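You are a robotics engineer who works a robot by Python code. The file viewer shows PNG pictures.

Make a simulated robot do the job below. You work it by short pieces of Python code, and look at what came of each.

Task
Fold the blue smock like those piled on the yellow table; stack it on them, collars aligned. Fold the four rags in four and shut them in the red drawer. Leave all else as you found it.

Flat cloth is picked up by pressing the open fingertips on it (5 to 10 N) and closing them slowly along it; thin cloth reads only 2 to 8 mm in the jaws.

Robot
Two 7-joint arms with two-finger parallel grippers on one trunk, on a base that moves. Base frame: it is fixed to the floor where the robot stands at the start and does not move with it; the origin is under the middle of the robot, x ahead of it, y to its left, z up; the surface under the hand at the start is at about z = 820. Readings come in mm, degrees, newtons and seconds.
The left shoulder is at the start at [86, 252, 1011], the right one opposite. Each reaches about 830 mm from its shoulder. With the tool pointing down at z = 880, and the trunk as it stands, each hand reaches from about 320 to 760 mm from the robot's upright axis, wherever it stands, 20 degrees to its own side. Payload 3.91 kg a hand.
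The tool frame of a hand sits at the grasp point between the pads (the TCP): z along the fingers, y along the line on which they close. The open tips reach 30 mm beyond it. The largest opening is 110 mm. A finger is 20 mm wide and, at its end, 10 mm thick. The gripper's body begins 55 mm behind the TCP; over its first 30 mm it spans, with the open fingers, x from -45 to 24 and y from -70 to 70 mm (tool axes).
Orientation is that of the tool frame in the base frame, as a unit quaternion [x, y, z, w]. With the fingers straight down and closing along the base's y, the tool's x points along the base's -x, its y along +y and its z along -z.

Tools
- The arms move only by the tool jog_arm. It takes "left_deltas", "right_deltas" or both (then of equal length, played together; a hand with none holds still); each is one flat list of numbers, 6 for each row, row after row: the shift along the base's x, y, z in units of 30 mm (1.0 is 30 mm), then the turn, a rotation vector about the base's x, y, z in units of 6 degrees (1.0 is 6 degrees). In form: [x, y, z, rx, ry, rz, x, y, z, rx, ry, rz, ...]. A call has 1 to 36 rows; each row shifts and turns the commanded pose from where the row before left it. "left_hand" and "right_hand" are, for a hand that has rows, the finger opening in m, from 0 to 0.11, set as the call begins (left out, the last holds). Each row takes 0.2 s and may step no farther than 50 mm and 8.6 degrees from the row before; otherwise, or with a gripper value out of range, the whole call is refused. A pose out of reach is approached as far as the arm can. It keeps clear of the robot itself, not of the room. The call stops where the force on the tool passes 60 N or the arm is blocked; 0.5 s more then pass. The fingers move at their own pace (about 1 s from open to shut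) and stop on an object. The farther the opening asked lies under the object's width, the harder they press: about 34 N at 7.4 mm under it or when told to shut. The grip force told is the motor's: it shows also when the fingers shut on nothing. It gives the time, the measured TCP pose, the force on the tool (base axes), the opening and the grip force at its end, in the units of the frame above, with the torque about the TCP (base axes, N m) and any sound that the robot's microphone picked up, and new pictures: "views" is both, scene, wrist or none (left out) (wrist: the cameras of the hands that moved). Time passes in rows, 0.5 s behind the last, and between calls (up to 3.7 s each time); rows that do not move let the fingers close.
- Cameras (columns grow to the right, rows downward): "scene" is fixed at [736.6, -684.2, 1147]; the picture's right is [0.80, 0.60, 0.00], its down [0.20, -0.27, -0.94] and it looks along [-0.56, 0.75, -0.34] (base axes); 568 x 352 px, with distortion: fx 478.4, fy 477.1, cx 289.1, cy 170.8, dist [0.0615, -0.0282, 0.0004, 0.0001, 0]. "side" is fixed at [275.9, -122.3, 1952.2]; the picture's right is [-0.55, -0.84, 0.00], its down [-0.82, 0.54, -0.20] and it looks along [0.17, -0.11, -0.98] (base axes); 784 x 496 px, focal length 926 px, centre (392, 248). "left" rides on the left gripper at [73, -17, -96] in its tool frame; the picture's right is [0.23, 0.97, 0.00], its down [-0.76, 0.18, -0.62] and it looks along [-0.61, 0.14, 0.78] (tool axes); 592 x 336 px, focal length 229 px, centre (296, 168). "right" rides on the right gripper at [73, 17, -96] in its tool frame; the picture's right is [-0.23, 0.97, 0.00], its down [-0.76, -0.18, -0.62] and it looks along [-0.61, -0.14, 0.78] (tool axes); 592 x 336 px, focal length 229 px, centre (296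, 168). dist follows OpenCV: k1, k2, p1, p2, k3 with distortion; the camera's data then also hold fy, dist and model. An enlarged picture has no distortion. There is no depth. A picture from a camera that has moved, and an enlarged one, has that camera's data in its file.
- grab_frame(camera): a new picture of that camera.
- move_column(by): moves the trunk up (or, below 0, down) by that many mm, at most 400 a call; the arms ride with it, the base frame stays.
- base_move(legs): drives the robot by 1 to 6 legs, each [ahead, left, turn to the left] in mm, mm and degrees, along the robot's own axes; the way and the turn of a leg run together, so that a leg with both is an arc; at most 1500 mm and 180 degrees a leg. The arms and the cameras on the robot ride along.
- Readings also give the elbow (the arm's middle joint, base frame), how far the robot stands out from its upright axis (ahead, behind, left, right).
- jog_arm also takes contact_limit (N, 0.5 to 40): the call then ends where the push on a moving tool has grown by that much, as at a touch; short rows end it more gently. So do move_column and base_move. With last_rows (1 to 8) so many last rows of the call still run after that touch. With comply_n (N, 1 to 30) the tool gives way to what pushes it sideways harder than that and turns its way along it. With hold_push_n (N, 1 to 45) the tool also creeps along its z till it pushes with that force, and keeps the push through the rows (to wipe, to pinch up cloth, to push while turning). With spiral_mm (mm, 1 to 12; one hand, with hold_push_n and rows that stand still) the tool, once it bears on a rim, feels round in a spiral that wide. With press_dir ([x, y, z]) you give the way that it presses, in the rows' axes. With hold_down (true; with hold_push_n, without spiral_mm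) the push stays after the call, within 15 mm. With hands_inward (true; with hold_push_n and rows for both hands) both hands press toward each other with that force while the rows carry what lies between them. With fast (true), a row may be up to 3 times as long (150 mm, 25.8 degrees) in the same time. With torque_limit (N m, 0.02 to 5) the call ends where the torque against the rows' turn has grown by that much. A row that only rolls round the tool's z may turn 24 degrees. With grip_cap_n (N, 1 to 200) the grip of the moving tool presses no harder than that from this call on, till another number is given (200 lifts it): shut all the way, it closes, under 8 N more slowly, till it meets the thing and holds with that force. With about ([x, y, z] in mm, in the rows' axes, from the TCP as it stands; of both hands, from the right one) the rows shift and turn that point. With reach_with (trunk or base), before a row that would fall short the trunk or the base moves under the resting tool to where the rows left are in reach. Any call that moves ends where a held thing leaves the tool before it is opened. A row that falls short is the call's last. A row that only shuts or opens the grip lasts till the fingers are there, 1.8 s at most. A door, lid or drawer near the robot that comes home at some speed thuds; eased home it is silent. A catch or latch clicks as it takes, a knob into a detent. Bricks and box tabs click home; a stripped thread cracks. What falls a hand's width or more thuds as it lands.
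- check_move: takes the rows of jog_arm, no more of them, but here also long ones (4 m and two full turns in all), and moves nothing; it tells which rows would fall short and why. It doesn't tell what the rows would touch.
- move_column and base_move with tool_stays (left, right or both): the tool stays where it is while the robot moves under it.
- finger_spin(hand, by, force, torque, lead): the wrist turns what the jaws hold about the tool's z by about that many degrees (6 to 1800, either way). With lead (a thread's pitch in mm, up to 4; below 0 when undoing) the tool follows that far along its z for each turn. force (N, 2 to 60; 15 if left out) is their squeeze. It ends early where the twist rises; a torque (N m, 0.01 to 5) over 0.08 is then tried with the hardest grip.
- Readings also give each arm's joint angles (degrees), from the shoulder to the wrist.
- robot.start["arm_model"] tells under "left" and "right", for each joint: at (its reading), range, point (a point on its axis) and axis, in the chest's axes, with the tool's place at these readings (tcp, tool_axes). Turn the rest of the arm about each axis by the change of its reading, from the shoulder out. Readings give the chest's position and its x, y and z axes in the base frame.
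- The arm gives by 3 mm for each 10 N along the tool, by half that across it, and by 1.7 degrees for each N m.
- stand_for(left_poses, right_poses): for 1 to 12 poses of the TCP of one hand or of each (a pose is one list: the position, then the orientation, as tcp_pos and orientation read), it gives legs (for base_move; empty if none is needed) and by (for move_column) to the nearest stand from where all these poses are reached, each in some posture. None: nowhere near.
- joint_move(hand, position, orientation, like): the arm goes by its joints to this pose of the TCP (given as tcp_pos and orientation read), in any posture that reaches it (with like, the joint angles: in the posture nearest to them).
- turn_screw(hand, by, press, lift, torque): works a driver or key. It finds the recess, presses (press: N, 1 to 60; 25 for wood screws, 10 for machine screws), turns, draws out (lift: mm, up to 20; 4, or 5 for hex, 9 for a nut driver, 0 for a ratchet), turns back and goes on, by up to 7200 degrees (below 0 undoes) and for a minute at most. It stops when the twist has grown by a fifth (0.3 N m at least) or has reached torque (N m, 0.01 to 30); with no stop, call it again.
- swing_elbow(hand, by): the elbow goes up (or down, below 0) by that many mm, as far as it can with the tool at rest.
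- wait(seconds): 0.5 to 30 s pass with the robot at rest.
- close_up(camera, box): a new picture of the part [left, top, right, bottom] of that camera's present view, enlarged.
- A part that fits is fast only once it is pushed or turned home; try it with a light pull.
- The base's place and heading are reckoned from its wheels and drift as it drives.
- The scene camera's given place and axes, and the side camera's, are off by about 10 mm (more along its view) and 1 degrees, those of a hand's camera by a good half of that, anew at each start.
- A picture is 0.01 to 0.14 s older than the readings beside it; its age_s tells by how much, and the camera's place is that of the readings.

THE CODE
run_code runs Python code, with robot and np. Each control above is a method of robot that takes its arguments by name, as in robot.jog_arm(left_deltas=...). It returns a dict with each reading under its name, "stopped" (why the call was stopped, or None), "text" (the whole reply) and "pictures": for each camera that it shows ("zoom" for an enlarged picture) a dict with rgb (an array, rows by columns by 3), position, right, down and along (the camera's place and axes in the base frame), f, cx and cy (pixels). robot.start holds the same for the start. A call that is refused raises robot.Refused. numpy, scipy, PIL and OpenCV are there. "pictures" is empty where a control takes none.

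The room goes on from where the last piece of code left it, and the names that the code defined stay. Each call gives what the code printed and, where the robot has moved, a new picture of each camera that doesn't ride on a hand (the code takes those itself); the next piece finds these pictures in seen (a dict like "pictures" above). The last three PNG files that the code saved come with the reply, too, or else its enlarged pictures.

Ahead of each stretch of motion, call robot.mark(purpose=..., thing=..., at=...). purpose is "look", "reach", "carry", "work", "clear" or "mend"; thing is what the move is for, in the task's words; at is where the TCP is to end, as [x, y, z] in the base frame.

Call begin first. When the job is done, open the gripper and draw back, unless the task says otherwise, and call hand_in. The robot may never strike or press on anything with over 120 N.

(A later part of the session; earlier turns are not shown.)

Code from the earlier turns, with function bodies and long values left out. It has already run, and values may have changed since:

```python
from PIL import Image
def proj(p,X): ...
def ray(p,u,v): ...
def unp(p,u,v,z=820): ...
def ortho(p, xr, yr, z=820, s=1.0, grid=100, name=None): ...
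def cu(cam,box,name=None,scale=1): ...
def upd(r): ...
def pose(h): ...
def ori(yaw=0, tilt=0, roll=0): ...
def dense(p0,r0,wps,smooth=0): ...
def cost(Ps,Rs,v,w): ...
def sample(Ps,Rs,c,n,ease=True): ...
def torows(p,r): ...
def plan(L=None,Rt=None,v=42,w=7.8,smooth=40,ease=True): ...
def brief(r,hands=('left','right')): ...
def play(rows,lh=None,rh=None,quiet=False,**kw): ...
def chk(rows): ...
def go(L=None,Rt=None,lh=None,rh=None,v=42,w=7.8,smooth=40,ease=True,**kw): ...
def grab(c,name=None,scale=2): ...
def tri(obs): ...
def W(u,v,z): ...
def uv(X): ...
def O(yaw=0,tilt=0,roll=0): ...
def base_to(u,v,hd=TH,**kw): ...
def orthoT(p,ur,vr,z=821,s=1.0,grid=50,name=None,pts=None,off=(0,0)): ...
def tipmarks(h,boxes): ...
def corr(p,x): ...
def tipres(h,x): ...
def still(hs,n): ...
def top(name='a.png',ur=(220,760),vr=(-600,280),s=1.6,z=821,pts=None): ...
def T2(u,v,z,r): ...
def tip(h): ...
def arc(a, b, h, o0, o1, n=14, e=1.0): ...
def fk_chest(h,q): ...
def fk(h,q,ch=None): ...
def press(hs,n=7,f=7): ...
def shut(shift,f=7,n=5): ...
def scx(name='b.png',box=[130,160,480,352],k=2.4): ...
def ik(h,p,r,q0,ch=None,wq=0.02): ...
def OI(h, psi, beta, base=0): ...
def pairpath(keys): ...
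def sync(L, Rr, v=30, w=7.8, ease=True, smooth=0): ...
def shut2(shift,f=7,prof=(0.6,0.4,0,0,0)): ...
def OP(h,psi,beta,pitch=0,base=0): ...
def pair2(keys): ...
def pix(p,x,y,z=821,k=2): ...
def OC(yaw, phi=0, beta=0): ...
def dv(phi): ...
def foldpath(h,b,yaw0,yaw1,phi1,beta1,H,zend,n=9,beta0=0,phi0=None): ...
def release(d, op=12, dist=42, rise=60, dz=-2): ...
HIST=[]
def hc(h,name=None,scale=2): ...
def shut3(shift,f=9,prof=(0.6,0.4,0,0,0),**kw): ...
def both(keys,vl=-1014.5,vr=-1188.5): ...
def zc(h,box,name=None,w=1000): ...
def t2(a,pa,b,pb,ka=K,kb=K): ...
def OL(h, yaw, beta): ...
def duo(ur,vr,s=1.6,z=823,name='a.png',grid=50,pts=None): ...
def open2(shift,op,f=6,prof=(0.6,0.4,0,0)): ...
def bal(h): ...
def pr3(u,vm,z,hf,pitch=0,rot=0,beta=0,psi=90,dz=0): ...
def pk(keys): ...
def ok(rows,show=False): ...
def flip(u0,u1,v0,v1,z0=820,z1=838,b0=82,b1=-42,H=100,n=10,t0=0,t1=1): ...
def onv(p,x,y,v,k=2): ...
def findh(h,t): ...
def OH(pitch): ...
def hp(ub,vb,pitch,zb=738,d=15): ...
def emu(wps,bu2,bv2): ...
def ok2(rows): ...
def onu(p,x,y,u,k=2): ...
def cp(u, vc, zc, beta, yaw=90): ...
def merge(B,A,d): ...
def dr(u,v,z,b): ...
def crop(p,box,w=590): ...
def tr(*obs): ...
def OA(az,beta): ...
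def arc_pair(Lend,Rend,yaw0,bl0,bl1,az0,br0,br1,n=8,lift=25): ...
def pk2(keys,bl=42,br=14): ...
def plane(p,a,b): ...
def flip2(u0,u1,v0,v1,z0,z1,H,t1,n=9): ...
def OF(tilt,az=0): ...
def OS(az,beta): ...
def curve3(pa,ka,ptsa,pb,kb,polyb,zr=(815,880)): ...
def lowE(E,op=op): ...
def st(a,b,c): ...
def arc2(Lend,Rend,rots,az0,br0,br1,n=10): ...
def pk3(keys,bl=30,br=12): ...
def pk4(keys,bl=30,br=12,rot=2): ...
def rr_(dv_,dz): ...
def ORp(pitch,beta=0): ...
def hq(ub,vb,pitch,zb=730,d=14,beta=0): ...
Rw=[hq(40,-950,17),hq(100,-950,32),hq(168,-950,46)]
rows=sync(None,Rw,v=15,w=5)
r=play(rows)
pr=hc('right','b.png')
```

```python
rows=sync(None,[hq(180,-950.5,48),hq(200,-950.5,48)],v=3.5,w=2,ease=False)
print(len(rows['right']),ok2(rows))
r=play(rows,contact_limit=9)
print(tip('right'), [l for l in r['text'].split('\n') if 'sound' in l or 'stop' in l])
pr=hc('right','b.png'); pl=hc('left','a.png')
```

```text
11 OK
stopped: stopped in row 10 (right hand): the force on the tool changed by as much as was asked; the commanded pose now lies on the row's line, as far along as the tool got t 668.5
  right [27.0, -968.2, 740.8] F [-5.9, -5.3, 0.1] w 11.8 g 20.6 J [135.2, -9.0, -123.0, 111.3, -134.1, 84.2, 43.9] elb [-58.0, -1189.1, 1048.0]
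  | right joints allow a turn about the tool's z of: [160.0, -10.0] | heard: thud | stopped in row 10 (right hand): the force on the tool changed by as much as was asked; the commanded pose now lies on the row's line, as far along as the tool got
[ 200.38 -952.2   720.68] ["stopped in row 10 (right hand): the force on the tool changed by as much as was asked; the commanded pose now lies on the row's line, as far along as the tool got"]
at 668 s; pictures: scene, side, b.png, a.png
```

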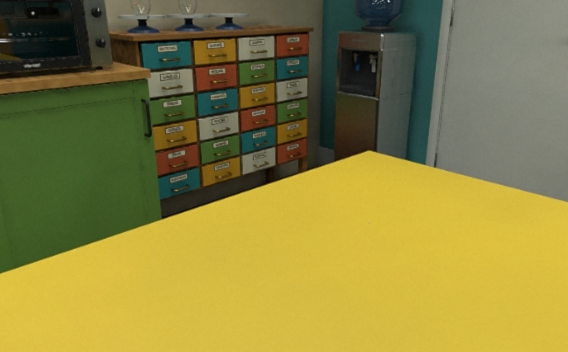

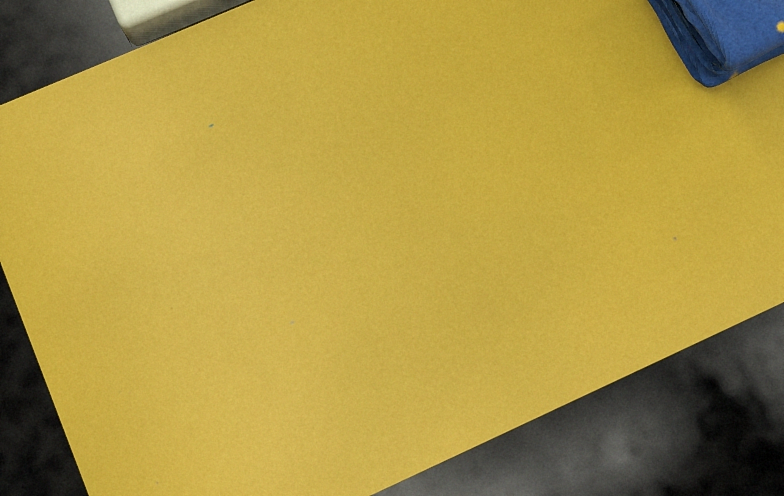

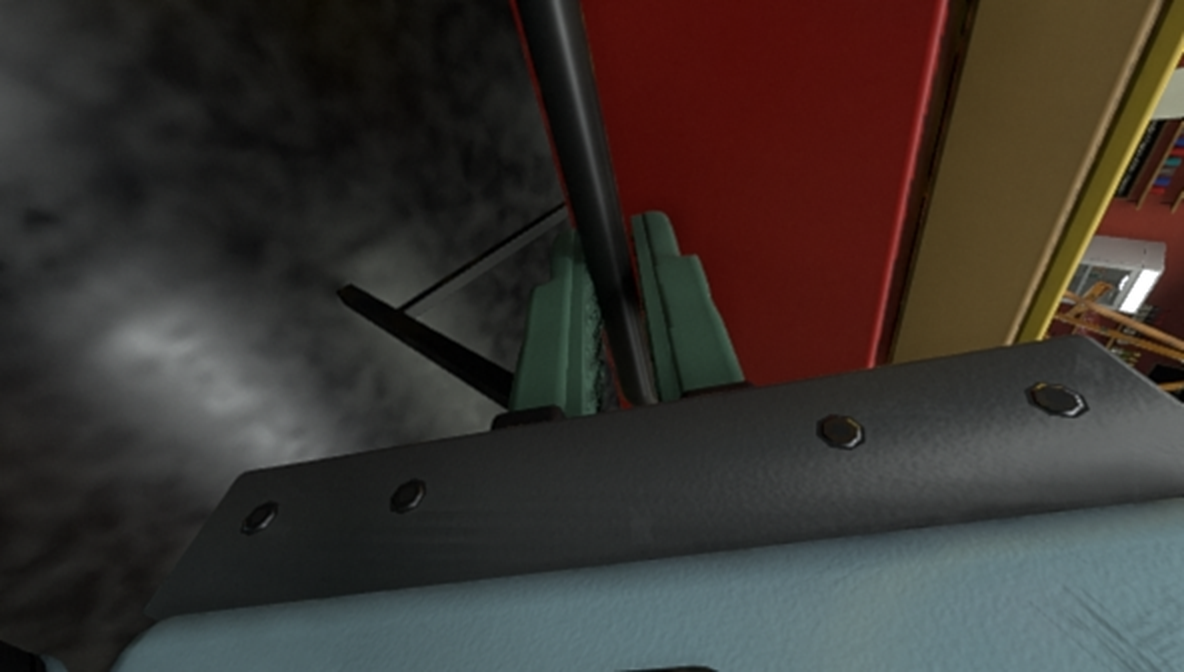

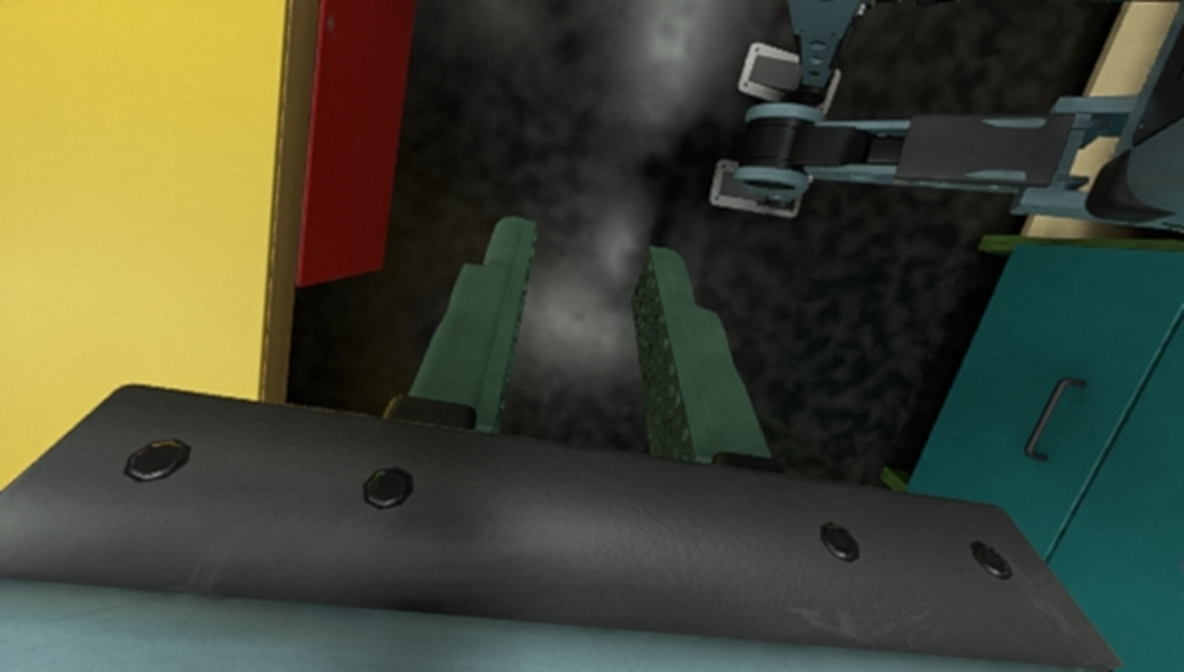

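```python
p0,r0=pose('right')
ax=r0.apply([0,0,1])
Rw=[(p0-ax*45,r0),T2(120,-985,805,ORp(36)),T2(95,-1090,880,ORp(20,8))]
rows=sync(None,Rw,v=24)
print(len(rows['right']),ok2(rows))
robot.mark(purpose='clear',thing='red drawer',at=[float(x) for x in Rw[-1][0]])
r=play(still(['right'],1),rh=26)
pr=hc('right','b.png')
print(r['right_gripper_width'],r['right_contact_force'])
if r['right_gripper_width']>23 and ok2(rows)=='OK':
    r=play(rows)
print(tip('right'))
pr=hc('right','c.png'); pl=hc('left','a.png')
```

```text
12 OK
stopped: None t 669.5
  right [27.2, -967.7, 740.9] F [-2.6, 1.5, -1.3] w 25.8 g 0.0 J [135.1, -8.9, -123.0, 111.3, -134.1, 84.2, 43.8] elb [-57.8, -1190.1, 1048.0]
  | right joints allow a turn about the tool's z of: [160.0, -10.0]
25.8 [-2.6, 1.5, -1.3]
stopped: None t 672.2
  right [-86.7, -1091.2, 908.1] F [-0.4, 1.1, -0.5] w 25.8 g 0.0 J [148.8, 33.6, -93.6, 141.9, -92.8, 78.9, 18.5] elb [-147.0, -1414.1, 1123.8]
  | right joints allow a turn about the tool's z of: [150.0, -190.0]
[   95.49 -1086.97   880.31]
at 672 s; pictures: scene, side, b.png, c.png, a.png
```

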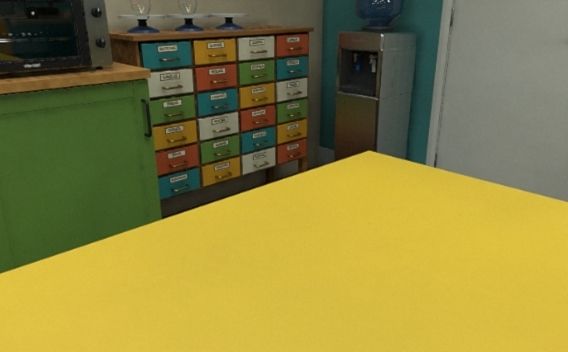

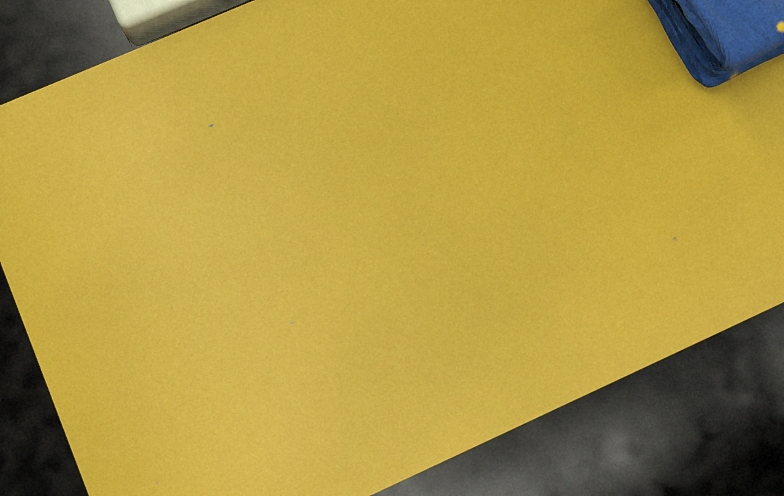

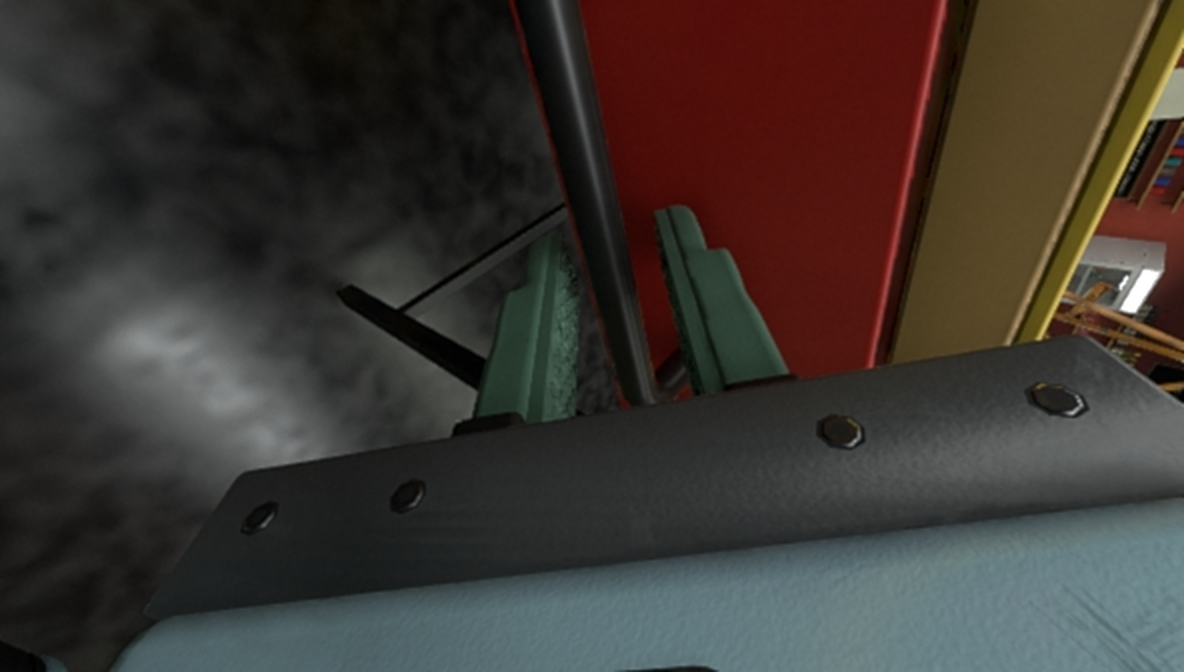

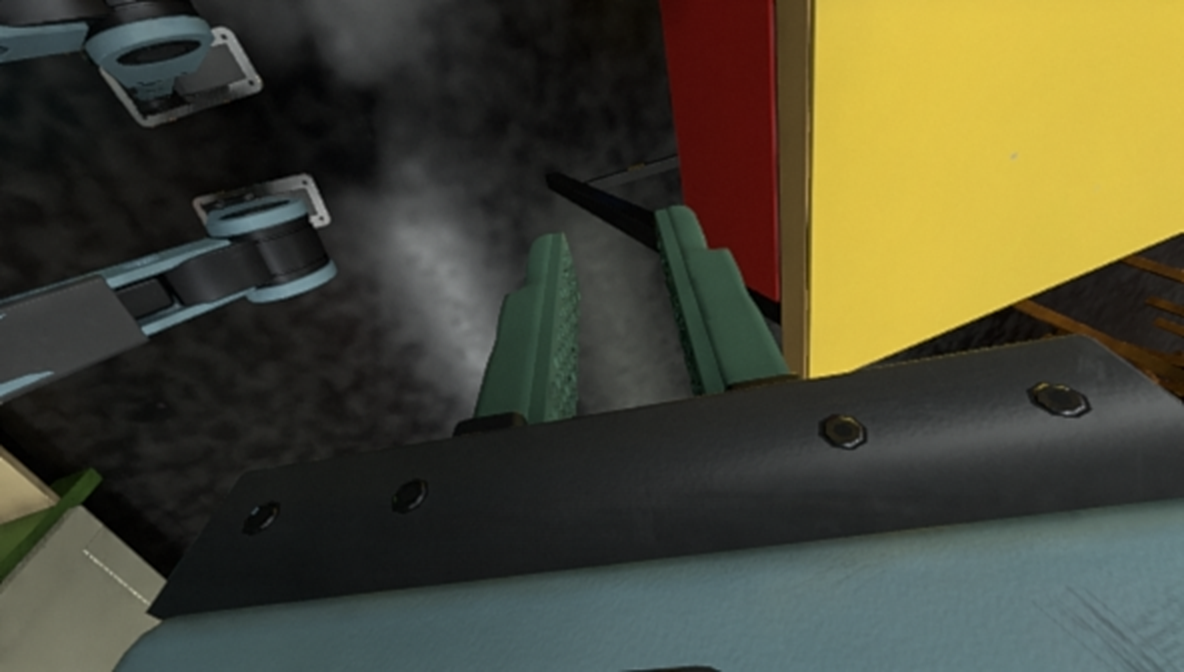

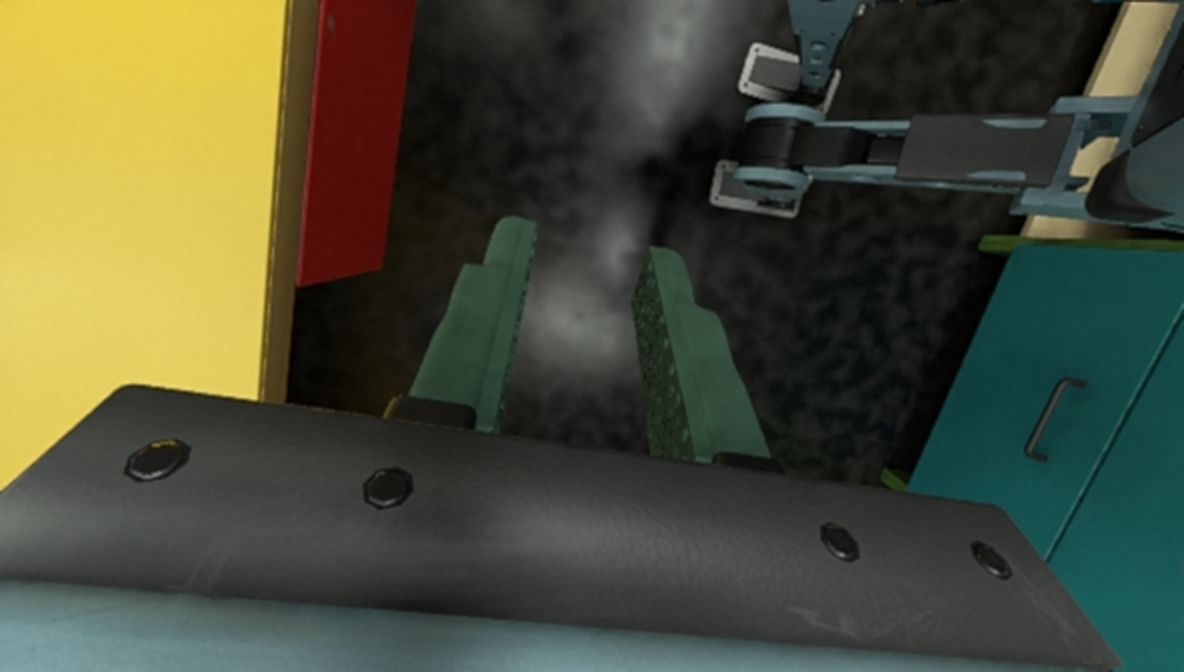

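```python
a=robot.start['pictures']
s0=Image.fromarray(a['side']['rgb']) if 'side' in a else None
s1=Image.fromarray(grab('side')['rgb'])
im=Image.new('RGB',(1568,496+352))
if s0: im.paste(s0,(0,0))
im.paste(s1,(784,0))
im.paste(Image.fromarray(a['scene']['rgb']),(0,496)); im.paste(Image.fromarray(grab('scene')['rgb']),(784,496))
im.save('a.png')
z=robot.close_up(camera='side',box=[600,0,784,116])['pictures']['zoom']
Image.fromarray(z['rgb']).save('b.png')
# last stored hand pictures that show the pile
c=[]
for i,(h,s,p) in enumerate(HIST):
    try:
        q=proj(p,W(590,-730,935)[None])[0]
        d=(W(590,-730,935)-np.array(p['position']))@np.array(p['along'])
        if d>0 and 40<q[0]<550 and 20<q[1]<190: c.append((i,h,s['clock'] if 'clock' in s else None,np.round(q),round(d)))
    except Exception as e: pass
print(c[-8:])
if c:
    p=HIST[c[-1][0]][2]; Image.fromarray(p['rgb']).resize((1184,672),Image.LANCZOS).save('c.png')
```

```text
[(149, 'left', 509.7, array([ 92., 125.]), 407), (153, 'left', 519.2, array([ 92., 125.]), 407), (165, 'left', 559.2, array([446.,  76.]), 438), (178, 'right', 595.7, array([391.,  89.]), 706), (179, 'right', 597.1, array([399., 100.]), 650), (187, 'right', 618.4, array([393.,  88.]), 698), (188, 'right', 620.6, array([398.,  97.]), 647), (189, 'right', 621.4, array([397.,  97.]), 647)]
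at 672 s; pictures: a.png, b.png, c.png
```

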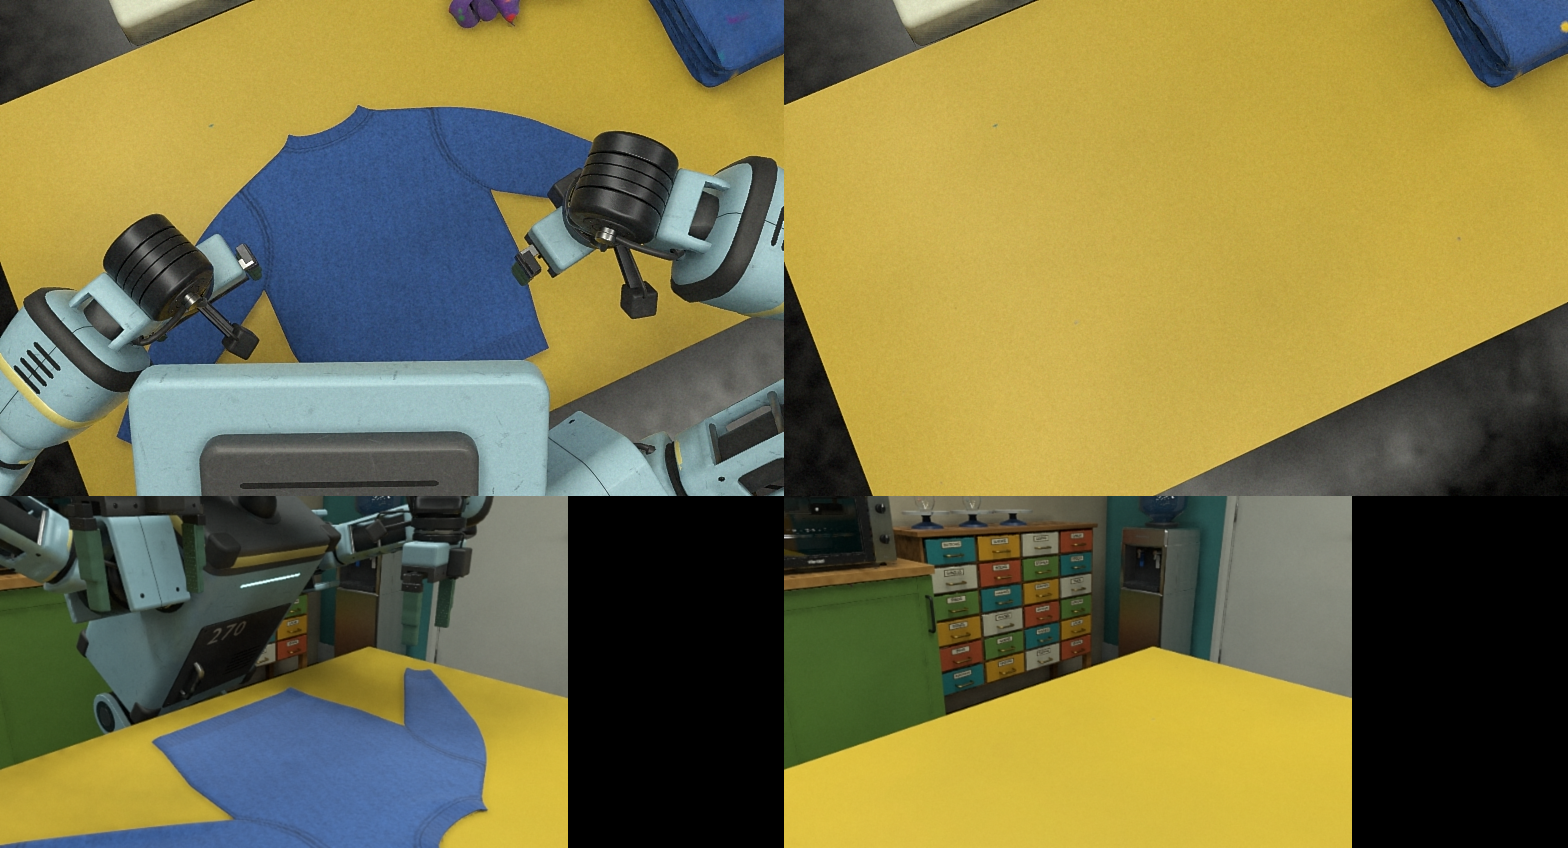

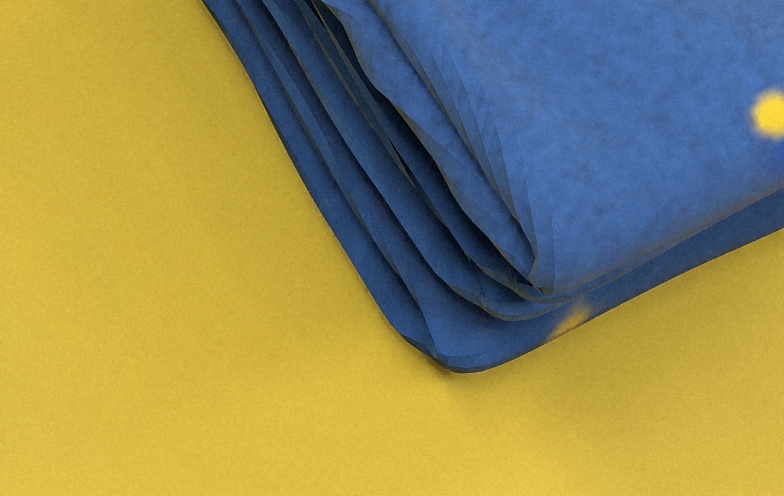

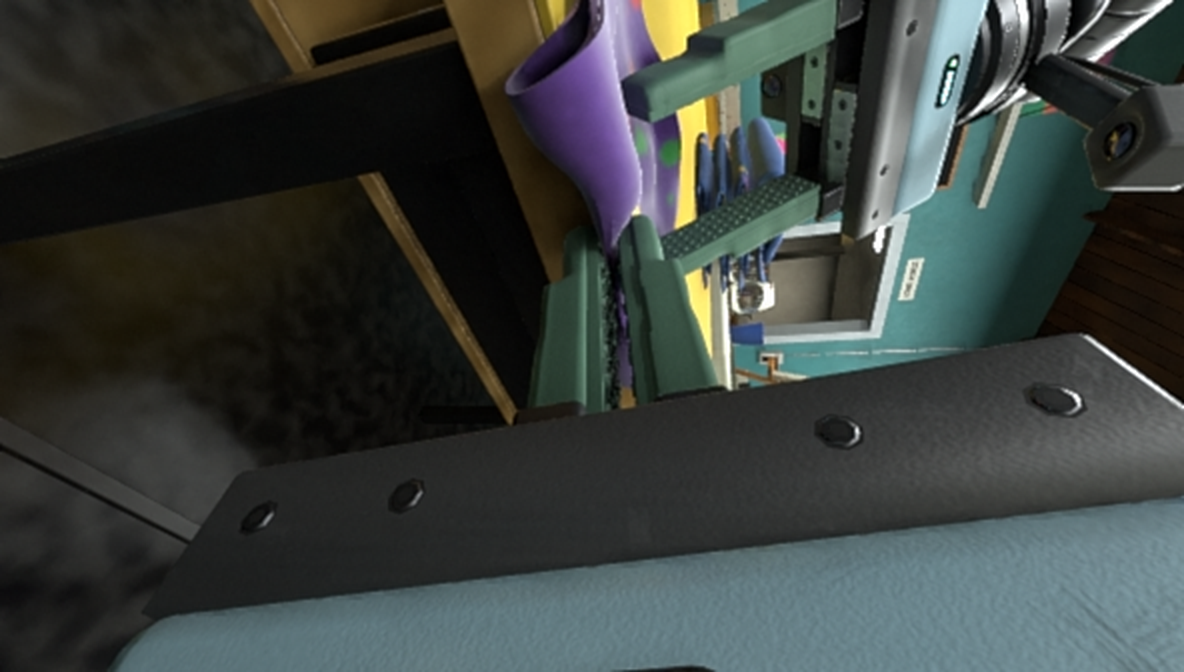

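Request:
hand_in()

```text
Handed in.
```

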